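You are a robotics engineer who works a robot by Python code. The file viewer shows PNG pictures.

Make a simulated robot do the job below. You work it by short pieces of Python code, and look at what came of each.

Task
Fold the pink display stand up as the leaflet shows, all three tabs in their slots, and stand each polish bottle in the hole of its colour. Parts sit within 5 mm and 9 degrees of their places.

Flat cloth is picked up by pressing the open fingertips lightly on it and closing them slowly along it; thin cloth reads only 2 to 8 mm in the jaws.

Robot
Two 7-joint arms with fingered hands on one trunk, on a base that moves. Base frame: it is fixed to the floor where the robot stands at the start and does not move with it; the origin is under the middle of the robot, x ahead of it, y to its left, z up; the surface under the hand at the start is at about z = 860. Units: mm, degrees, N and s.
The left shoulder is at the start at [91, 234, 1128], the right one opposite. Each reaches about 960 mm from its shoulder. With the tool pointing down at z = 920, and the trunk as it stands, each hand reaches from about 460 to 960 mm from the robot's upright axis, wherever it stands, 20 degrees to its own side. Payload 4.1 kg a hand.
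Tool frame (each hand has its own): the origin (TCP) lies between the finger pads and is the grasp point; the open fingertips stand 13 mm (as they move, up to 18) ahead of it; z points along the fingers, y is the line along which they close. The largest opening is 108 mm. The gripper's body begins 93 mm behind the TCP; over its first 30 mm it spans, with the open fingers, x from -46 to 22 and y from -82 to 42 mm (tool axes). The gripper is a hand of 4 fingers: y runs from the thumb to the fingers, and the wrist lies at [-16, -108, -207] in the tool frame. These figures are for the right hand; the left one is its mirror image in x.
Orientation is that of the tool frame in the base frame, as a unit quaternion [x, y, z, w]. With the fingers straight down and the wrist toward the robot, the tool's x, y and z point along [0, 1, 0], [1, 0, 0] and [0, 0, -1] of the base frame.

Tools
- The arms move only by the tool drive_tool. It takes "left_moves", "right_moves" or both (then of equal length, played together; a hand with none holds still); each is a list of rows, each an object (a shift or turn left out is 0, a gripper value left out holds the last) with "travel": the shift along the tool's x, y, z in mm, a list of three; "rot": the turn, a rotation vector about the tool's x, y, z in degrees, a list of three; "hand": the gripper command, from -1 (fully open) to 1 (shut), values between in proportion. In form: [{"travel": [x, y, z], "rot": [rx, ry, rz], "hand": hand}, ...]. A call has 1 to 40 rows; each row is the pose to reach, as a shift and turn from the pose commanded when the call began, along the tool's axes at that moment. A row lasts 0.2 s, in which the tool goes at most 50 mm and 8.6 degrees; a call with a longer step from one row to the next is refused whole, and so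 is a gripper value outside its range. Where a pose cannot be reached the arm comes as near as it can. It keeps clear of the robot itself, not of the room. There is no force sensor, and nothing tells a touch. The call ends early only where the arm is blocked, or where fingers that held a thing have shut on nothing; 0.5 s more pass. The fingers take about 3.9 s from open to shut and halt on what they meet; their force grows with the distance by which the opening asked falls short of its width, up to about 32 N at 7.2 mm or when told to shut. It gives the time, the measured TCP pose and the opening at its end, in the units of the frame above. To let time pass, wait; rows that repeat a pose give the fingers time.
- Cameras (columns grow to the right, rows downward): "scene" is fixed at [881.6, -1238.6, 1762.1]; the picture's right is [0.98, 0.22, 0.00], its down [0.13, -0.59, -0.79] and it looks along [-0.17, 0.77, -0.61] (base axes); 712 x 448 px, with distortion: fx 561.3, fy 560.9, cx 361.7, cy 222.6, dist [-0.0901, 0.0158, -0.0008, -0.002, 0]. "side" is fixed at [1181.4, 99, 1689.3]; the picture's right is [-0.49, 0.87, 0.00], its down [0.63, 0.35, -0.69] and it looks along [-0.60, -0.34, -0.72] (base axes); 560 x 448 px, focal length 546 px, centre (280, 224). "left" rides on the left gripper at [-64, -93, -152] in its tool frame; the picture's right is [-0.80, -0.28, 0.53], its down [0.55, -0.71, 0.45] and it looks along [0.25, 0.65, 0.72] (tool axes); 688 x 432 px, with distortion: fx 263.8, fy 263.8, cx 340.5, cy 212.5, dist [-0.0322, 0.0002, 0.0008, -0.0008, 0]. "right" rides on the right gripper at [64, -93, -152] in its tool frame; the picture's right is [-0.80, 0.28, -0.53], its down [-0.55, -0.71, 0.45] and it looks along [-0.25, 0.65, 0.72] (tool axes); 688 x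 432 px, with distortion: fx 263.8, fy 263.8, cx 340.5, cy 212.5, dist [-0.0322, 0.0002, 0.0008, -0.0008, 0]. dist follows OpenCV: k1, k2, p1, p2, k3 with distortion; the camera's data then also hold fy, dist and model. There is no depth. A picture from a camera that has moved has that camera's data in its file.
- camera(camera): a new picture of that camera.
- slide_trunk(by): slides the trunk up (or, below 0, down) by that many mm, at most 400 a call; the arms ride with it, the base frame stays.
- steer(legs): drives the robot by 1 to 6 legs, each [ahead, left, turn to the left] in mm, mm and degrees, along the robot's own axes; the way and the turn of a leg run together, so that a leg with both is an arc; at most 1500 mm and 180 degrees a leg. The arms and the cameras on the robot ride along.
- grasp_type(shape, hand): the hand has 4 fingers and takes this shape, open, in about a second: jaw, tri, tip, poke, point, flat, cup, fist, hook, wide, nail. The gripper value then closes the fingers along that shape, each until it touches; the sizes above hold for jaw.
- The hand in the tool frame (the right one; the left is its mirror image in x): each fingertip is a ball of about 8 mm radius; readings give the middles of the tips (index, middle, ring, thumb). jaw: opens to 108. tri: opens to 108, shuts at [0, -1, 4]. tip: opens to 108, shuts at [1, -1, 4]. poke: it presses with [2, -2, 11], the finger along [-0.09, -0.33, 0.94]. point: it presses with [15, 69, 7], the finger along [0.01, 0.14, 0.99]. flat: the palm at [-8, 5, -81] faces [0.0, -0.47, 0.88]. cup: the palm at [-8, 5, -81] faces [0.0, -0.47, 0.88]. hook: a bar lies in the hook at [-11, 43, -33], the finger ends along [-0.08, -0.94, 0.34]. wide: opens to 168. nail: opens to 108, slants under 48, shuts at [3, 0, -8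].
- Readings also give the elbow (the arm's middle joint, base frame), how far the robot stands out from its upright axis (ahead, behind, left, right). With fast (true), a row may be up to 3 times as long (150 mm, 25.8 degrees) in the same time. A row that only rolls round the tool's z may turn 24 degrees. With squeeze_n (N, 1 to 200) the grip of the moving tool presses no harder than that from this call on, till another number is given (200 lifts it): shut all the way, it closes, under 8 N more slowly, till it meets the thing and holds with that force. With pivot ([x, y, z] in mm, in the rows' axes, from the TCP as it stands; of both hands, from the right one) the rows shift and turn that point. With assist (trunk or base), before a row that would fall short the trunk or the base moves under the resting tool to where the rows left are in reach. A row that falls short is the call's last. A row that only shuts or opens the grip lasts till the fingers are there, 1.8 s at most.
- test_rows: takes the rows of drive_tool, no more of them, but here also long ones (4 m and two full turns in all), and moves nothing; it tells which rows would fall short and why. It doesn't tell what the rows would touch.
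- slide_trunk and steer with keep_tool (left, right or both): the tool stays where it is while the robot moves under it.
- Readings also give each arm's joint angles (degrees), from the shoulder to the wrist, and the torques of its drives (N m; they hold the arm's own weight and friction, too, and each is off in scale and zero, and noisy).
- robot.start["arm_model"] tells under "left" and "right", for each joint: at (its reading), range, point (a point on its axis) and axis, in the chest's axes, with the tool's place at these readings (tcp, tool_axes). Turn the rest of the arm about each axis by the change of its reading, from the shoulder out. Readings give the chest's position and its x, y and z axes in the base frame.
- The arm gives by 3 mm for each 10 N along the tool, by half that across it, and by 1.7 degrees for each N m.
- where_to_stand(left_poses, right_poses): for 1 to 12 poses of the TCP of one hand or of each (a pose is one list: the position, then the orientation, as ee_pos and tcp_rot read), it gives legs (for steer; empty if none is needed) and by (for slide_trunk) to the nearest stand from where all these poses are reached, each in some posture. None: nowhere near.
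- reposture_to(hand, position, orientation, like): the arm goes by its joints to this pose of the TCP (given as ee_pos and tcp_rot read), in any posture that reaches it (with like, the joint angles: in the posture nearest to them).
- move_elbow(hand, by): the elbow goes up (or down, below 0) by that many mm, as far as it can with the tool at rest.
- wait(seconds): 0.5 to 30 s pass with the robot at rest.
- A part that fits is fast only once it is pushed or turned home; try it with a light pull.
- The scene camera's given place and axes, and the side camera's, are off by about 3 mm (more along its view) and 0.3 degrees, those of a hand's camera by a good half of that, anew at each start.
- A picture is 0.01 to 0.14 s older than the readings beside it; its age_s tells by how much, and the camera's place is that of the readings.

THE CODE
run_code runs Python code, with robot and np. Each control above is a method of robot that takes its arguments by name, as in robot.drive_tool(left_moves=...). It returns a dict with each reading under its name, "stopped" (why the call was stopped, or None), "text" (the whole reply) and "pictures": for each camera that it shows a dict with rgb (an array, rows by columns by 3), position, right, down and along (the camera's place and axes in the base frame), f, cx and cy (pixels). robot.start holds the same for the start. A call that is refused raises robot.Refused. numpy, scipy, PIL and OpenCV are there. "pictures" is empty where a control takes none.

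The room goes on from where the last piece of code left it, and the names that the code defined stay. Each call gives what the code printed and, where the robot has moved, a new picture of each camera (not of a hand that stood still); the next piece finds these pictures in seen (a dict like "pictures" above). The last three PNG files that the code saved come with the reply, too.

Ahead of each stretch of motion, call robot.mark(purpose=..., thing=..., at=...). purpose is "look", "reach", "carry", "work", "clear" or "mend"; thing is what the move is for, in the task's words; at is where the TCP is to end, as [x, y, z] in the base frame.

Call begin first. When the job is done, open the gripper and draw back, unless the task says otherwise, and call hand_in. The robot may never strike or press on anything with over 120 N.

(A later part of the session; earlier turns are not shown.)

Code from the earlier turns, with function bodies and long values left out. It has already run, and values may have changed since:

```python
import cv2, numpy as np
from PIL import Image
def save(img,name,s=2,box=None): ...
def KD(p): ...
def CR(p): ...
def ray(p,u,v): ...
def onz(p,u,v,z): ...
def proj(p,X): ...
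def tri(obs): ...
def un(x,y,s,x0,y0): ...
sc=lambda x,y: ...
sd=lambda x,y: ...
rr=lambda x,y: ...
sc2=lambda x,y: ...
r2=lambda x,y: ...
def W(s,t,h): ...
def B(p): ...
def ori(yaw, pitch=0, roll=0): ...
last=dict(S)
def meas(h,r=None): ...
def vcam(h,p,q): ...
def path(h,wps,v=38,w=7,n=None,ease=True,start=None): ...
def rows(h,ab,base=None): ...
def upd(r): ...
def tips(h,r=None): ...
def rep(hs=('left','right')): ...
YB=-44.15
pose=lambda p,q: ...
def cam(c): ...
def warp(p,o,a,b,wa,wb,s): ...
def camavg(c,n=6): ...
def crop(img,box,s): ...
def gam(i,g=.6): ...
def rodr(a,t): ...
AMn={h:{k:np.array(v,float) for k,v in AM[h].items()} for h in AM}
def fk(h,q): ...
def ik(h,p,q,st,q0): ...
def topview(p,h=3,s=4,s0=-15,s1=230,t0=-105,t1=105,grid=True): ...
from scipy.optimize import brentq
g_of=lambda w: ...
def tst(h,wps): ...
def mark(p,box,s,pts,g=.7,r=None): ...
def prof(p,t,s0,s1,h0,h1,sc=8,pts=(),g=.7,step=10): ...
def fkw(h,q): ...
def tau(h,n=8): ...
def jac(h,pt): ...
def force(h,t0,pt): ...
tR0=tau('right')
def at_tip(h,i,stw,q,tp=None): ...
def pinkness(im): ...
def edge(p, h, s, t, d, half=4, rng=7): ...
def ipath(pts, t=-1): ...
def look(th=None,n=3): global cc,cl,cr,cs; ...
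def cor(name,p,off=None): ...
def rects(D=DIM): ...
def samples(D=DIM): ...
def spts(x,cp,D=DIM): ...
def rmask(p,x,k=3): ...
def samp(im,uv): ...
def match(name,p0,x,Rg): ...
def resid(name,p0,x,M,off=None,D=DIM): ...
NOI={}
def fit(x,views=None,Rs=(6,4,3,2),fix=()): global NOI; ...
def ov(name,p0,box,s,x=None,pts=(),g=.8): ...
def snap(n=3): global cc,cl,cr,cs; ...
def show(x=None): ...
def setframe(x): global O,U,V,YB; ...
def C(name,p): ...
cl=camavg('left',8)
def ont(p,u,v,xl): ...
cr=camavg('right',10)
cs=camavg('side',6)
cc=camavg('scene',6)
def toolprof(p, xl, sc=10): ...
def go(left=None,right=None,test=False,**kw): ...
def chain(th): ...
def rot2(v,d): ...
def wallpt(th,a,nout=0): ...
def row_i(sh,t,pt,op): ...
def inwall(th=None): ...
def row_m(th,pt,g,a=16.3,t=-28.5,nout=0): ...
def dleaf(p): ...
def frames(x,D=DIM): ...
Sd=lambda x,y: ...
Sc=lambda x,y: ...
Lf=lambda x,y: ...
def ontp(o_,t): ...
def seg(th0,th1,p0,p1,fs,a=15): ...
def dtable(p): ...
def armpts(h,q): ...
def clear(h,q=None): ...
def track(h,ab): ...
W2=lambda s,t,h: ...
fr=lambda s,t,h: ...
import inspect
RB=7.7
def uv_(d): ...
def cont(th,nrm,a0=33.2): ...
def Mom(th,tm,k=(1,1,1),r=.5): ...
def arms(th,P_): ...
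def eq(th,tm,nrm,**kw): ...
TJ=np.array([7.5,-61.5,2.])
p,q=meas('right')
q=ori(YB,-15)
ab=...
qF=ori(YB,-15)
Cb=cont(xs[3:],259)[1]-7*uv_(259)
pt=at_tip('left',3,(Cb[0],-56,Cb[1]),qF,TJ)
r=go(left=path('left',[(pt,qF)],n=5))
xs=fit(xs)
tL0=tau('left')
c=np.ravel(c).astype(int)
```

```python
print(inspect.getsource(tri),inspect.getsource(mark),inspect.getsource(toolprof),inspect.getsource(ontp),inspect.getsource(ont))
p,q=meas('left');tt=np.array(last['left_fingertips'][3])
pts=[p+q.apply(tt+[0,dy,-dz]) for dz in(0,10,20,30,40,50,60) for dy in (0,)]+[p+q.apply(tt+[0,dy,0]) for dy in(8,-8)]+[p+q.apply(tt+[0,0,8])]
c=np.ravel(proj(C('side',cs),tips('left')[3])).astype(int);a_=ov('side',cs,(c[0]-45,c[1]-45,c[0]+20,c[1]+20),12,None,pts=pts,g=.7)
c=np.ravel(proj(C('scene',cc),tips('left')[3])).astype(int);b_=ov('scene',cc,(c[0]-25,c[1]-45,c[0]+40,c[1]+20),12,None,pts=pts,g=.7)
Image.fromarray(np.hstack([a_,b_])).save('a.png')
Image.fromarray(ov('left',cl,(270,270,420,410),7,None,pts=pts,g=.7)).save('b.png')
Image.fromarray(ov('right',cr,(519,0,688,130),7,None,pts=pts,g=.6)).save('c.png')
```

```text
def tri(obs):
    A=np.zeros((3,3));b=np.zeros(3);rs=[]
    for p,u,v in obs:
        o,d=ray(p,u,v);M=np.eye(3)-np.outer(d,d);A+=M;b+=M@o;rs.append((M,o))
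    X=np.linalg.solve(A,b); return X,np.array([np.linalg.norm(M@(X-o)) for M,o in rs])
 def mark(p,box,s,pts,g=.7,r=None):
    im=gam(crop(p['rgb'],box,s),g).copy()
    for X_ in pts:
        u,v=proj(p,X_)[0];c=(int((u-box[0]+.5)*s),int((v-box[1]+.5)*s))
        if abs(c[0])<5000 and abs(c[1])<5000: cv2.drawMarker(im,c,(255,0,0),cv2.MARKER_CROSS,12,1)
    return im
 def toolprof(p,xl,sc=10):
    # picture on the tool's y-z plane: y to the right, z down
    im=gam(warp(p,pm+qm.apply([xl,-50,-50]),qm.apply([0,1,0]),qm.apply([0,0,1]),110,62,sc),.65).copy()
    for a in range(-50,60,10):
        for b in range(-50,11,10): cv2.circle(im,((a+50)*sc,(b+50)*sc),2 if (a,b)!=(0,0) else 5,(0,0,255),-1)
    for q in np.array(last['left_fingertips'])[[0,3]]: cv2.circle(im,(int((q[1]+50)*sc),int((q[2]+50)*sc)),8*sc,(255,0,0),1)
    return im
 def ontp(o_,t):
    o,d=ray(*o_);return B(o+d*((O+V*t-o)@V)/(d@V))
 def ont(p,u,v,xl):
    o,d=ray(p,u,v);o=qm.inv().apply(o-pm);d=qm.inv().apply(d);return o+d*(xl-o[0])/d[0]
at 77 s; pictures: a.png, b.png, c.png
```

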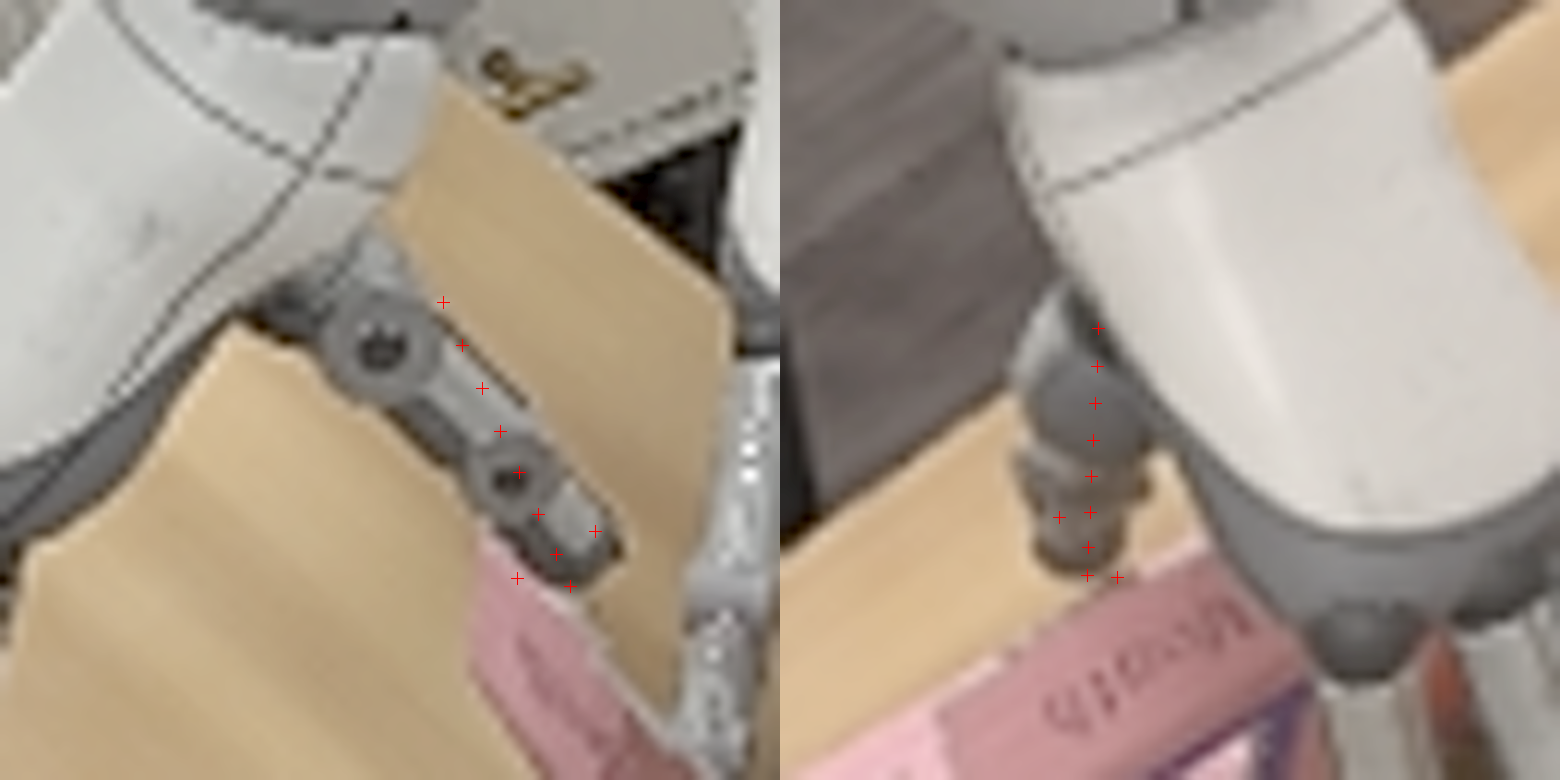

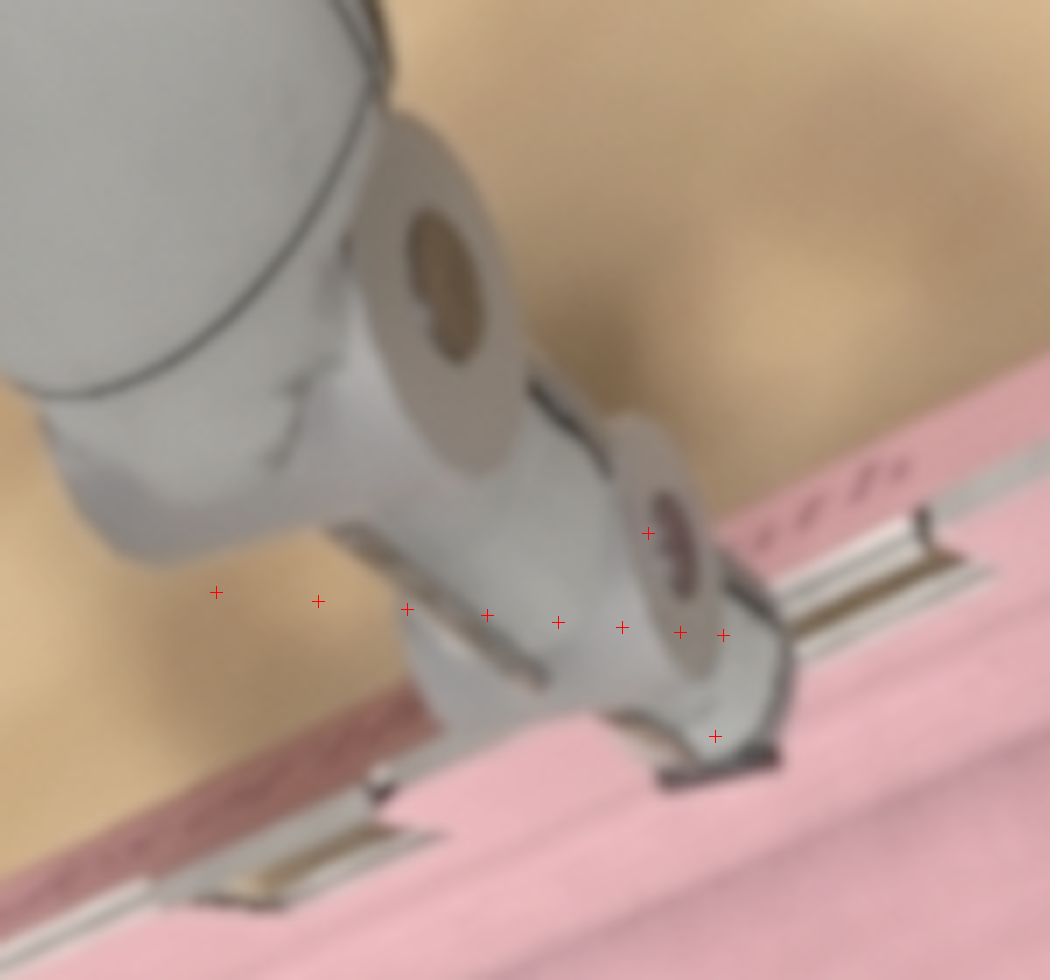

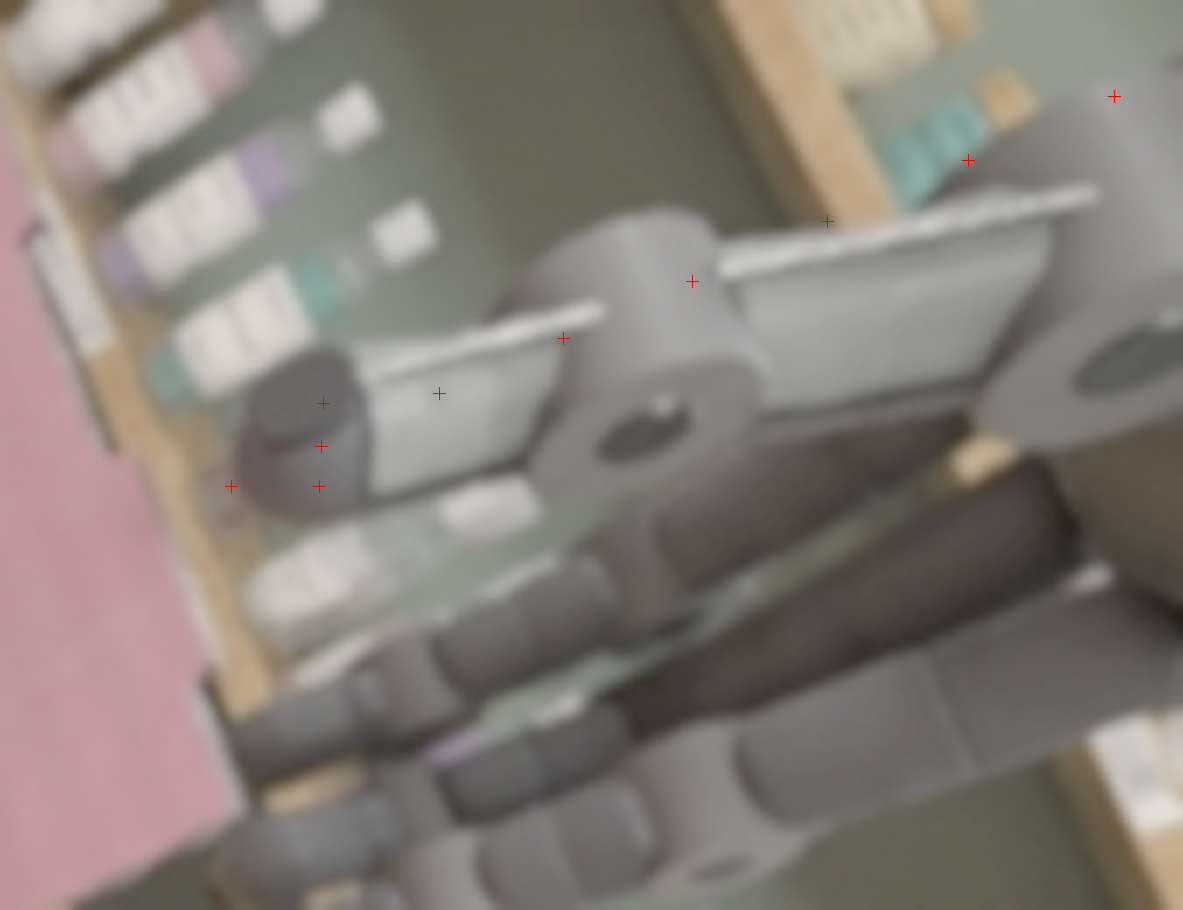

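```python
def px(box,s,u,v): return box[0]+u/s-.5,box[1]+v/s-.5
CL_=cor('left',C('left',cl),NOI['left']);CR_=cor('right',C('right',cr),NOI['right'])
pm,qm=meas('left')
for nm,a,b in(('IP',(677,545),(645,430)),('MP',(448,287),(1140,352)),('nailL',(660,785),(262,385)),('nailR',(778,762),(270,440))):
    X,e=tri([(CL_,*px((270,270),7,*a)),(CR_,*px((519,0),7,*b))]);print(nm,qm.inv().apply(X-pm),e)
c=np.ravel(proj(C('side',cs),tips('left')[3])).astype(int)
for nm,uv,xl in(('IP',(510,481),16),('MP',(380,348),16),('nail',(622,552),8),('tip',(575,555),8)):
    print(nm,ont(C('side',cs),*px((c[0]-45,c[1]-45),12,*uv),xl))
print(last['left_fingertips'])
```

```text
IP [ -3.64 -60.33 -19.49] [0.54 0.54]
MP [-10.43 -50.19 -54.64] [0.53 0.53]
nailL [ 15.02 -69.09   6.4 ] [0.85 0.85]
nailR [  6.29 -71.43   8.32] [0.31 0.31]
IP [ 16.   -56.65 -24.47]
MP [ 16.   -45.97 -63.05]
nail [  8.   -71.09   9.36]
tip [  8.   -63.27   4.35]
[[-8.9, 59.0, 3.4], [10.2, 61.7, 4.3], [27.7, 62.0, 0.8], [7.9, -60.3, 2.3]]
at 77 s; pictures: none, as the robot has not moved
```

```python
xs[3:]=[56.3,11.8,33.0];TH0=xs[3:].copy();A0=30.2;TC=-36.5
def thumb(op): # thumb ball in the tool frame for an opening
    u=(108-op)/108;return np.array([7.9-8.9*u,-61.3+52*u,2.3+1*u+18*u*(1-u)])
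ERR=np.array([1.6,0,.6])
def lrow(ball,pit,op,t=None):
    q=ori(YB,pit);return (at_tip('left',3,np.array([ball[0],TC if t is None else t,ball[1]])+ERR,q,thumb(op)),q,g_of(op))
def stateA(t2,t1,nrm):
    def e(t3):
        th=(t1,t2,t3);P_=cont(th,nrm,A0)[0];A=arms(th,P_);return np.cross(A[:,0],A[:,1])@Mom(th,TH0*2)
    th=(t1,t2,brentq(e,20,130));return th,cont(th,nrm,A0)[1]
b0=cont(TH0,255,A0)[1];print(b0)
ab=[lrow(b0+[2.6,8.5],-15,108,-49),lrow(b0+[2,6.5],-15,108,-39),lrow(b0+[1,3],-15,108),lrow(b0+[0,-.3],-15,108),lrow(b0+[-1.5,-2.5],-15,108)]
for t2,t1 in((16,55),(20,54.5),(25,54.5)):
    th,b=stateA(t2,t1,255);print(np.round(th),b);ab.append(lrow(b-[0,2],-15,108))
robot.mark(purpose='work',thing='fold the pink display stand',at=ab[-1][0].tolist())
r=go(left=ab)
def chk(th):
    global xs
    snap();xs=fit(np.r_[xs[:3],th],Rs=(8,6,4,3,2));show(xs);inwall();print('clear',clear('left'),'F',force('left',tL0,tips('left')[3]));print('Rtips',B(tips('right')).round(1).tolist())
chk((53,27,54))
```

```text
[122.98 126.42]
[55. 16. 40.] [115.2  125.89]
[54. 20. 46.] [107.09 124.96]
[54. 25. 51.] [ 97.08 123.36]
clock 78.7 stopped None
left pos [ 474.  -460.4  967.7] B [155.85 -44.31 107.7 ] err [-2.63  0.09 -0.62] rot err [ 0.04 -0.18 -0.21] open 104.4
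  tipsB [[212.0, -53.0, 89.1], [214.3, -33.9, 87.5], [215.4, -16.4, 90.8], [97.0, -36.6, 121.1]]
  tipsT [[-8.9, 59.0, 3.4], [10.2, 61.7, 4.3], [27.7, 62.0, 0.8], [7.9, -60.3, 2.3]]
  q [73.4, 6.9, -62.9, 81.2, 47.2, -95.7, 81.4] tau [27.65, 3.53, 9.43, 1.7, -1.48, 0.14, -0.01] elbow [491.5, -85.1, 1135.6]
fit [ 362.83 -343.19  -30.75   56.53    9.95   54.09] [(39, 1.09), (96, 0.53), (94, 0.42), (45, 1.04)] noise [-0.01  0.01 -0.25  0.06  0.01  0.   -0.26 -0.78  0.15 -0.1   0.1   0.01]
  chain [[0.5, 0.0, 1.2], [84.2, -0.2, 1.4], [101.8, -0.3, 28.1], [128.2, -0.3, 88.9], [111.3, -0.3, 117.5]]
index along -42.5 out 73.4 t -53.0
thumb along 43.5 out -9.4 t -36.6
clear (193, 62) F [-0.74  0.59 -1.67]
Rtips [[39.8, -77.3, 13.0], [64.6, -83.4, 7.7], [79.7, -102.7, 17.0], [10.2, -116.9, 23.6]]
at 79 s; pictures: scene, left, side, a.png, b.png, c.png
```

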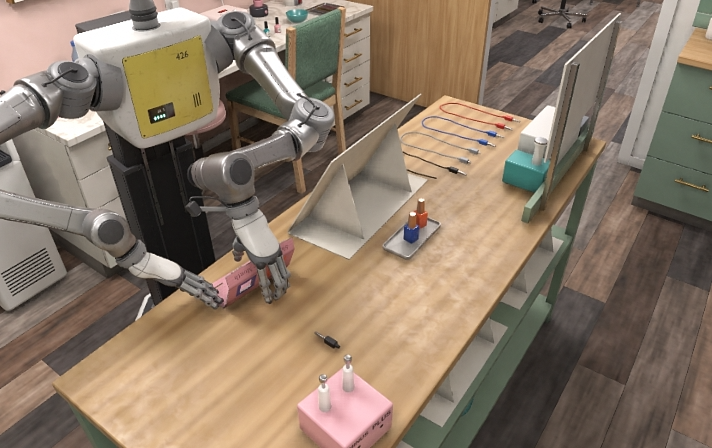

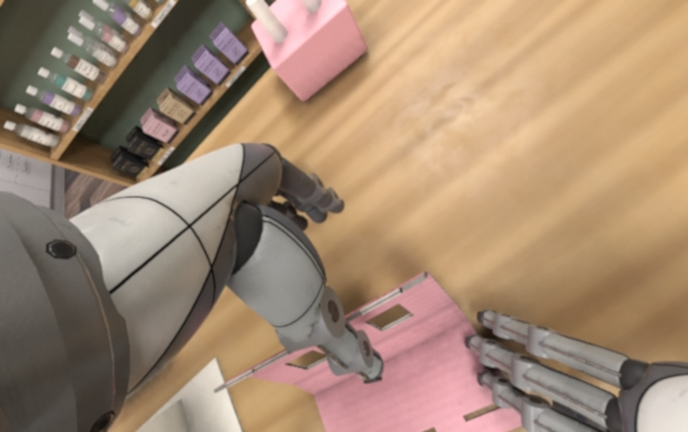

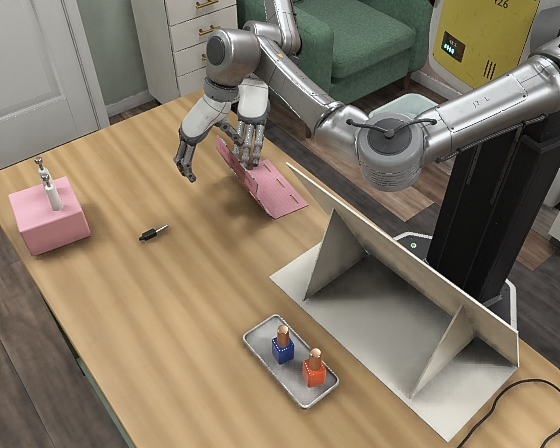

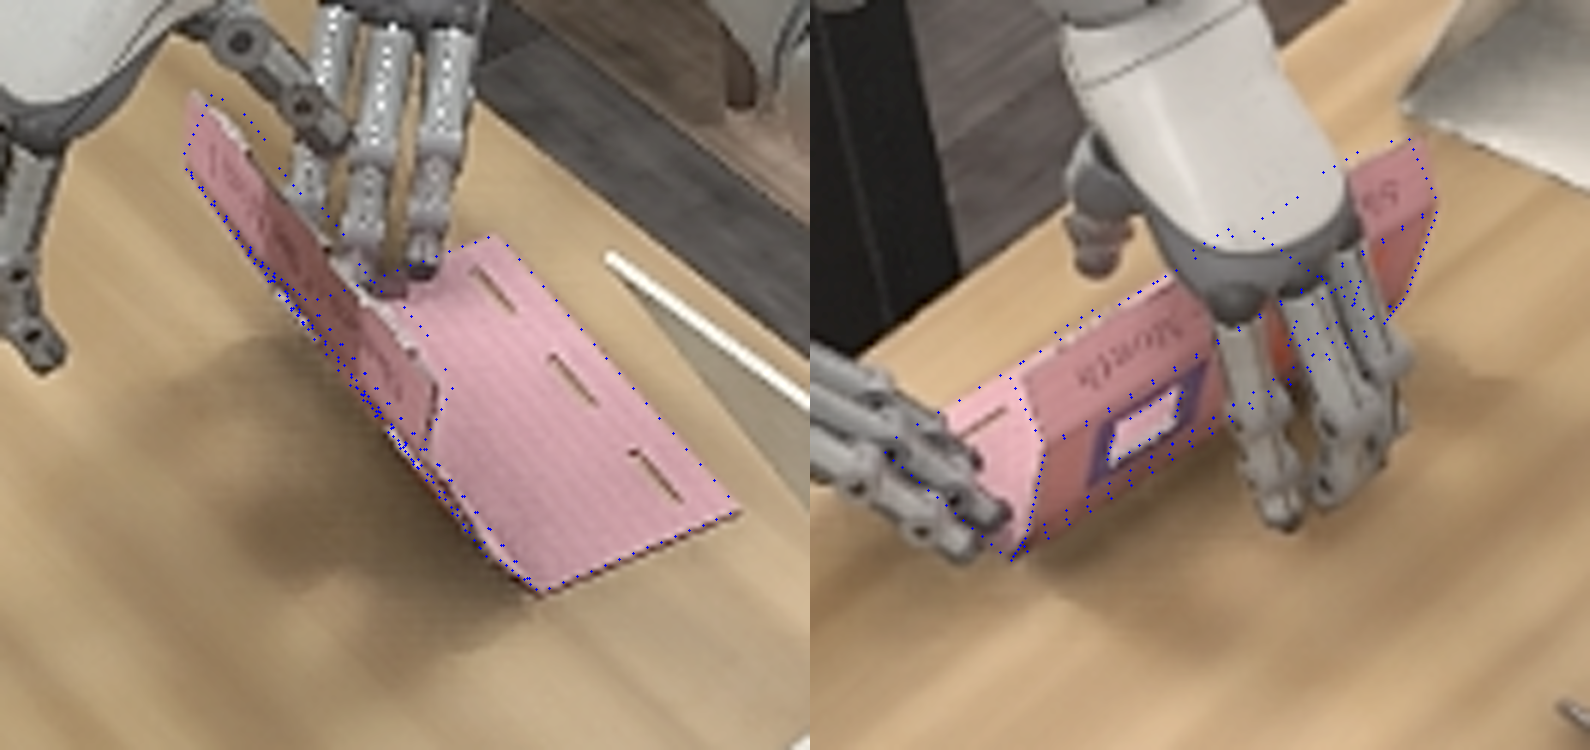

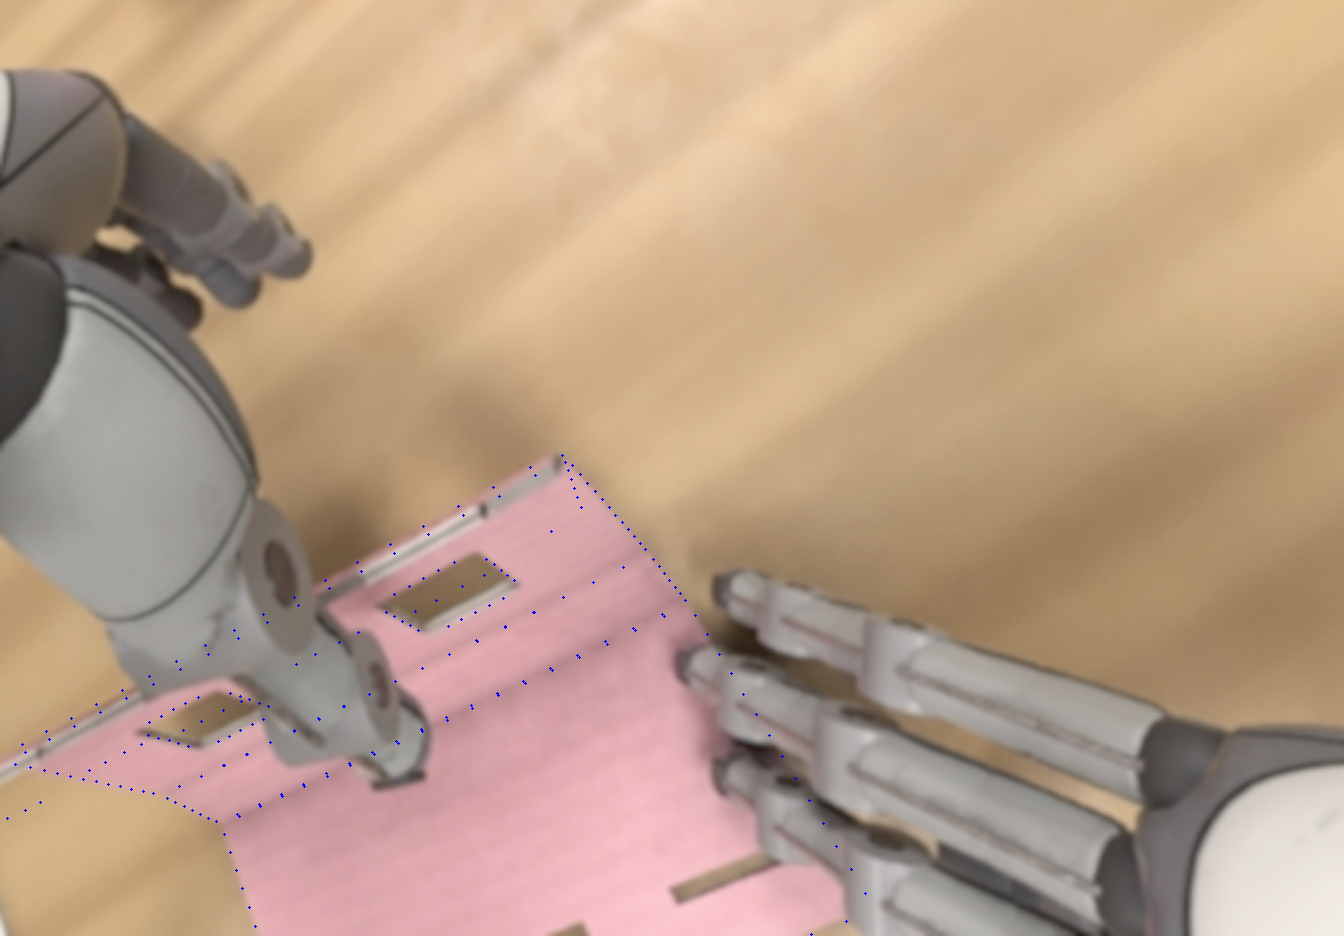

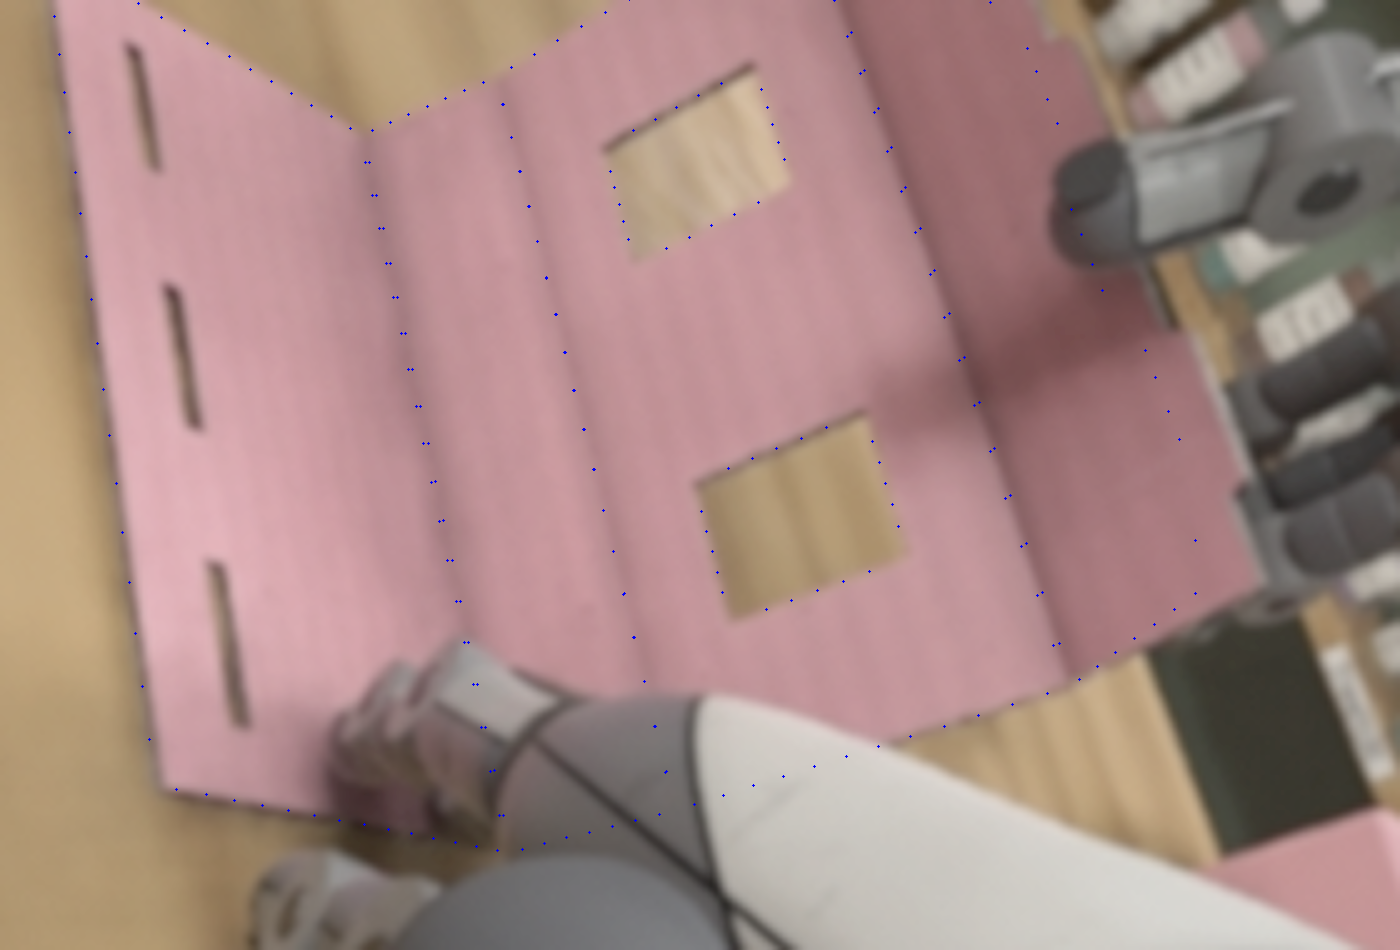

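```python
xs=fit(np.r_[xs[:3],56,12,31]);xs=fit(xs);show(xs);inwall();rep()
print(force('right',tR0,tips('right')[1]),last['chest position'],last['chest axes'],last['robot x, y, heading'])
# triangulate the edge directly
Image.fromarray(ov('left',cl,(330,255,450,335),10,None,g=.8)).save('b.png')
Image.fromarray(ov('right',cr,(480,0,600,130),8,None,g=.7)).save('c.png')
```

```text
fit [ 362.63 -343.37  -30.69   55.97   11.5    34.51] [(42, 0.76), (96, 0.41), (103, 0.45), (80, 0.68)] noise [ 0.16  0.32 -0.32  0.07 -0.05 -0.   -0.29 -0.75  0.24 -0.1   0.1   0.03]
  chain [[0.4, -0.2, 1.2], [84.1, -0.4, 1.4], [102.0, -0.4, 28.0], [127.3, -0.5, 89.1], [120.4, -0.4, 121.6]]
fit [ 362.65 -343.37  -30.69   55.95   11.53   34.51] [(42, 0.76), (97, 0.42), (103, 0.44), (80, 0.67)] noise [ 0.16  0.31 -0.32  0.07 -0.06 -0.01 -0.29 -0.74  0.25 -0.1   0.1   0.03]
  chain [[0.4, -0.2, 1.2], [84.1, -0.4, 1.4], [102.0, -0.4, 27.9], [127.3, -0.5, 89.1], [120.4, -0.5, 121.6]]
index along -17.4 out 83.8 t -53.0
thumb along 37.8 out -22.0 t -36.6
clock 78.7 stopped None
left pos [ 474.  -460.4  967.7] B [155.85 -44.31 107.7 ] err [-2.63  0.09 -0.62] rot err [ 0.04 -0.18 -0.21] open 104.4
  tipsB [[212.0, -53.0, 89.1], [214.3, -33.9, 87.5], [215.4, -16.4, 90.8], [97.0, -36.6, 121.1]]
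  tipsT [[-8.9, 59.0, 3.4], [10.2, 61.7, 4.3], [27.7, 62.0, 0.8], [7.9, -60.3, 2.3]]
  q [73.4, 6.9, -62.9, 81.2, 47.2, -95.7, 81.4] tau [27.65, 3.53, 9.43, 1.7, -1.48, 0.14, -0.01] elbow [491.5, -85.1, 1135.6]
right pos [ 265.5 -486.3  863.8] B [ -10.47 -172.69    3.8 ] err [0.76 3.31 7.16] rot err [-3.22 -0.34 -0.3 ] open 103.7
  tipsB [[39.8, -77.3, 13.0], [64.6, -83.4, 7.7], [79.7, -102.7, 17.0], [10.2, -116.9, 23.6]]
  tipsT [[12.8, 104.0, -27.1], [-10.3, 114.4, -20.7], [-34.6, 106.4, -26.1], [12.9, 53.5, -30.1]]
  q [62.5, 83.1, -101.8, 133.4, 35.5, -32.7, 32.8] tau [8.69, 10.26, 1.4, -0.26, 0.54, -1.89, 0.21] elbow [-75.4, -621.5, 1261.3]
[3.46 2.65 0.87] [18.5, 4.0, 1236.6] [[0.8511, -0.5249, -0.0024], [0.5249, 0.8511, 0.0015], [0.0013, -0.0026, 1.0]] [15.9, 4.1, -32.0]
at 79 s; pictures: a.png, b.png, c.png
```

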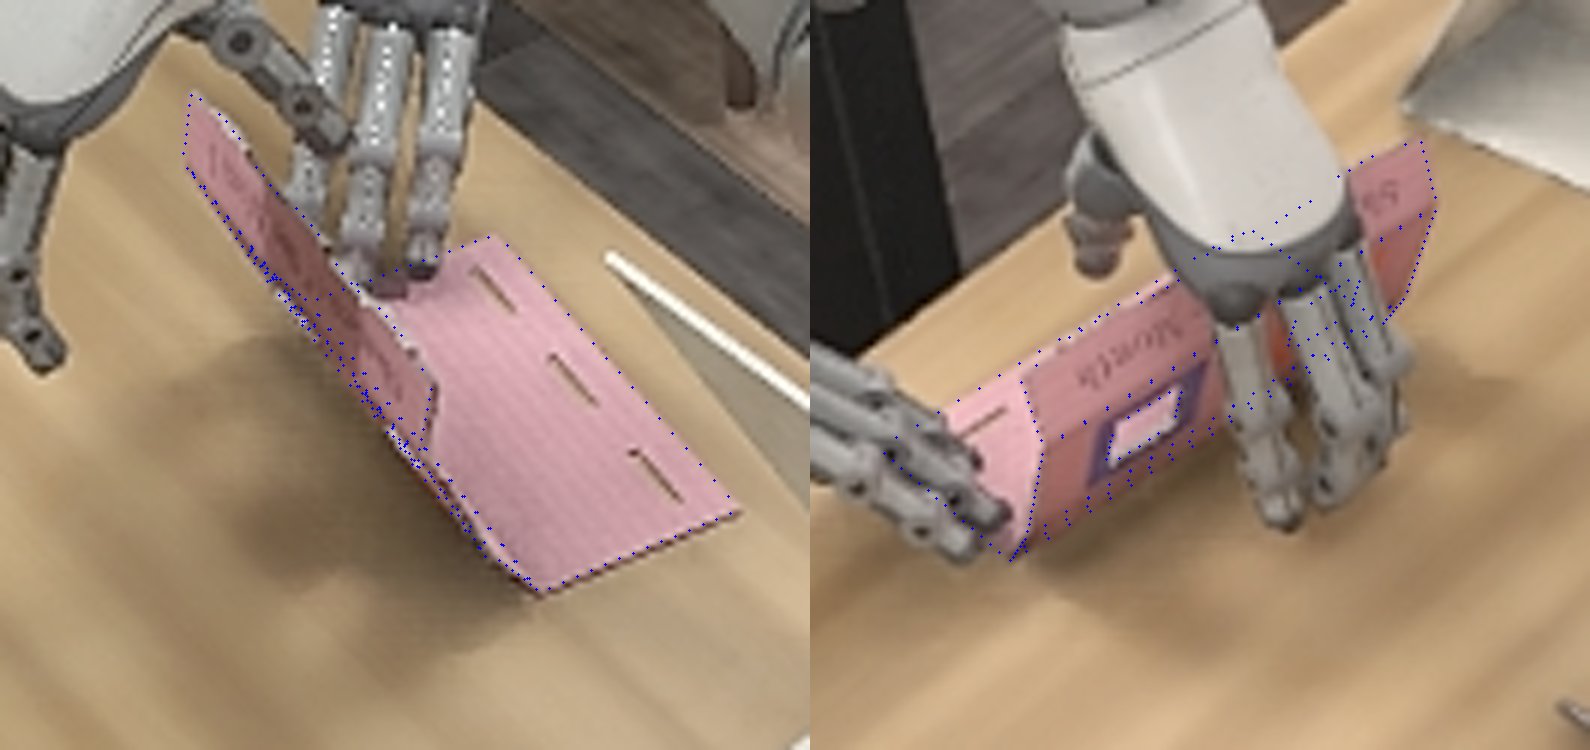

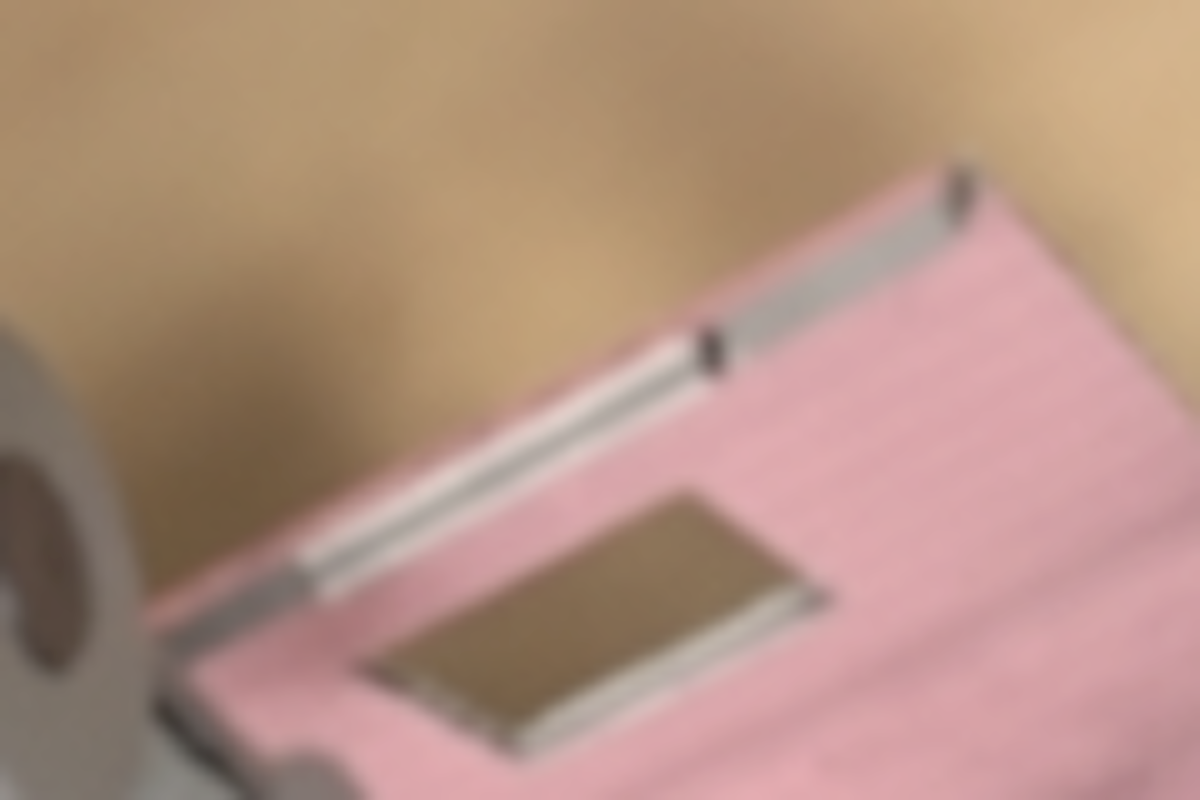

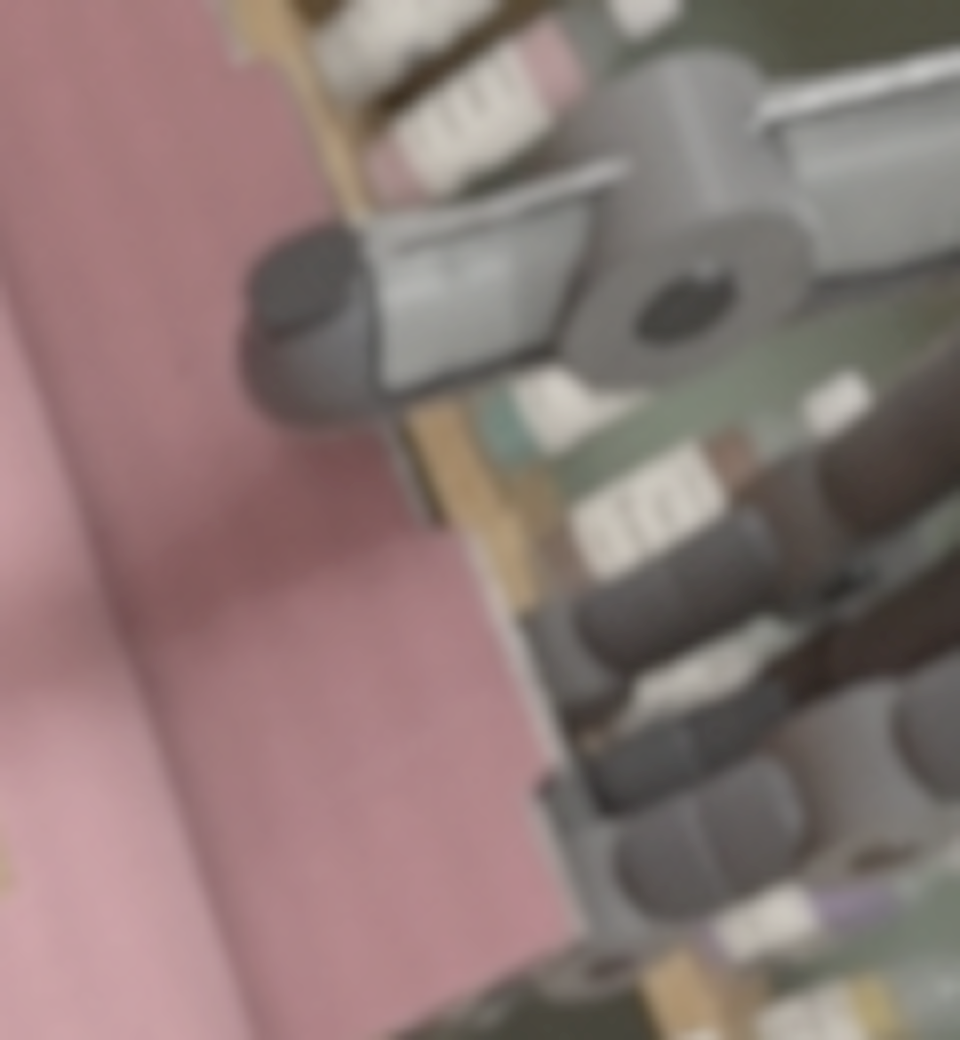

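```python
setframe(xs);TH0=np.array([56,11.5,34.]);ERR=np.array([2.6,0,.6]);RB=7.3
b0=cont(TH0,248,A0)[1];print(b0)
ab=[lrow(b,-15,108) for b in((101,127),(112,132.5),(123,133),b0+[2.2,4.5],b0+[.8,1.5],b0+[-.5,-1.2],b0+[-2,-3.8],b0+[-4.5,-6])]
for t2,t1 in((24,46),(28,45)):
    th,b=stateA(t2,t1,248);F=eq(th,TH0*2,248)[1];print(np.round(th),b,F);ab.append(lrow(b,-15,108))
robot.mark(purpose='mend',thing='fold the pink display stand',at=ab[-1][0].tolist())
r=go(left=ab)
chk(th)
```

```text
[124.29 125.37]
[46. 24. 61.] [111.9  116.69] [-0.51 -3.68]
[45. 28. 63.] [106.95 115.59] [-0.34 -3.86]
clock 81.2 stopped None
left pos [ 484.2 -465.9  965.8] B [167.07 -43.31 105.8 ] err [-2.29  1.09  3.25] rot err [ 0.5  -0.07 -0.23] open 104.4
  tipsB [[223.0, -52.0, 86.8], [225.3, -32.9, 85.2], [226.5, -15.4, 88.5], [107.0, -36.3, 121.7]]
  tipsT [[-8.9, 59.0, 3.4], [10.2, 61.7, 4.3], [27.7, 62.0, 0.8], [7.3, -62.1, 0.7]]
  q [73.7, 6.0, -62.4, 77.4, 47.3, -94.2, 79.1] tau [23.9, 2.06, 7.76, 1.64, -1.13, 0.22, -0.07] elbow [485.8, -91.8, 1135.6]
fit [ 362.83 -343.59  -30.55   49.67   12.9    48.45] [(38, 0.82), (97, 0.92), (96, 0.47), (79, 0.7)] noise [-0.12 -0.97  0.11 -0.06 -0.02 -0.   -0.09 -0.95  0.65 -0.05  0.11  0.01]
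  chain [[0.3, -0.1, 1.2], [83.9, 0.1, 1.4], [104.6, 0.2, 25.8], [135.1, 0.2, 84.6], [123.2, 0.2, 115.6]]
index along -29.5 out 83.7 t -52.0
thumb along 44.8 out -12.0 t -36.3
clear (194, 60) F [ 3.06 -1.9   4.8 ]
Rtips [[39.5, -77.0, 12.9], [64.3, -83.1, 7.6], [79.4, -102.3, 16.9], [10.0, -116.7, 23.5]]
at 81 s; pictures: scene, left, side, a.png, b.png, c.png
```

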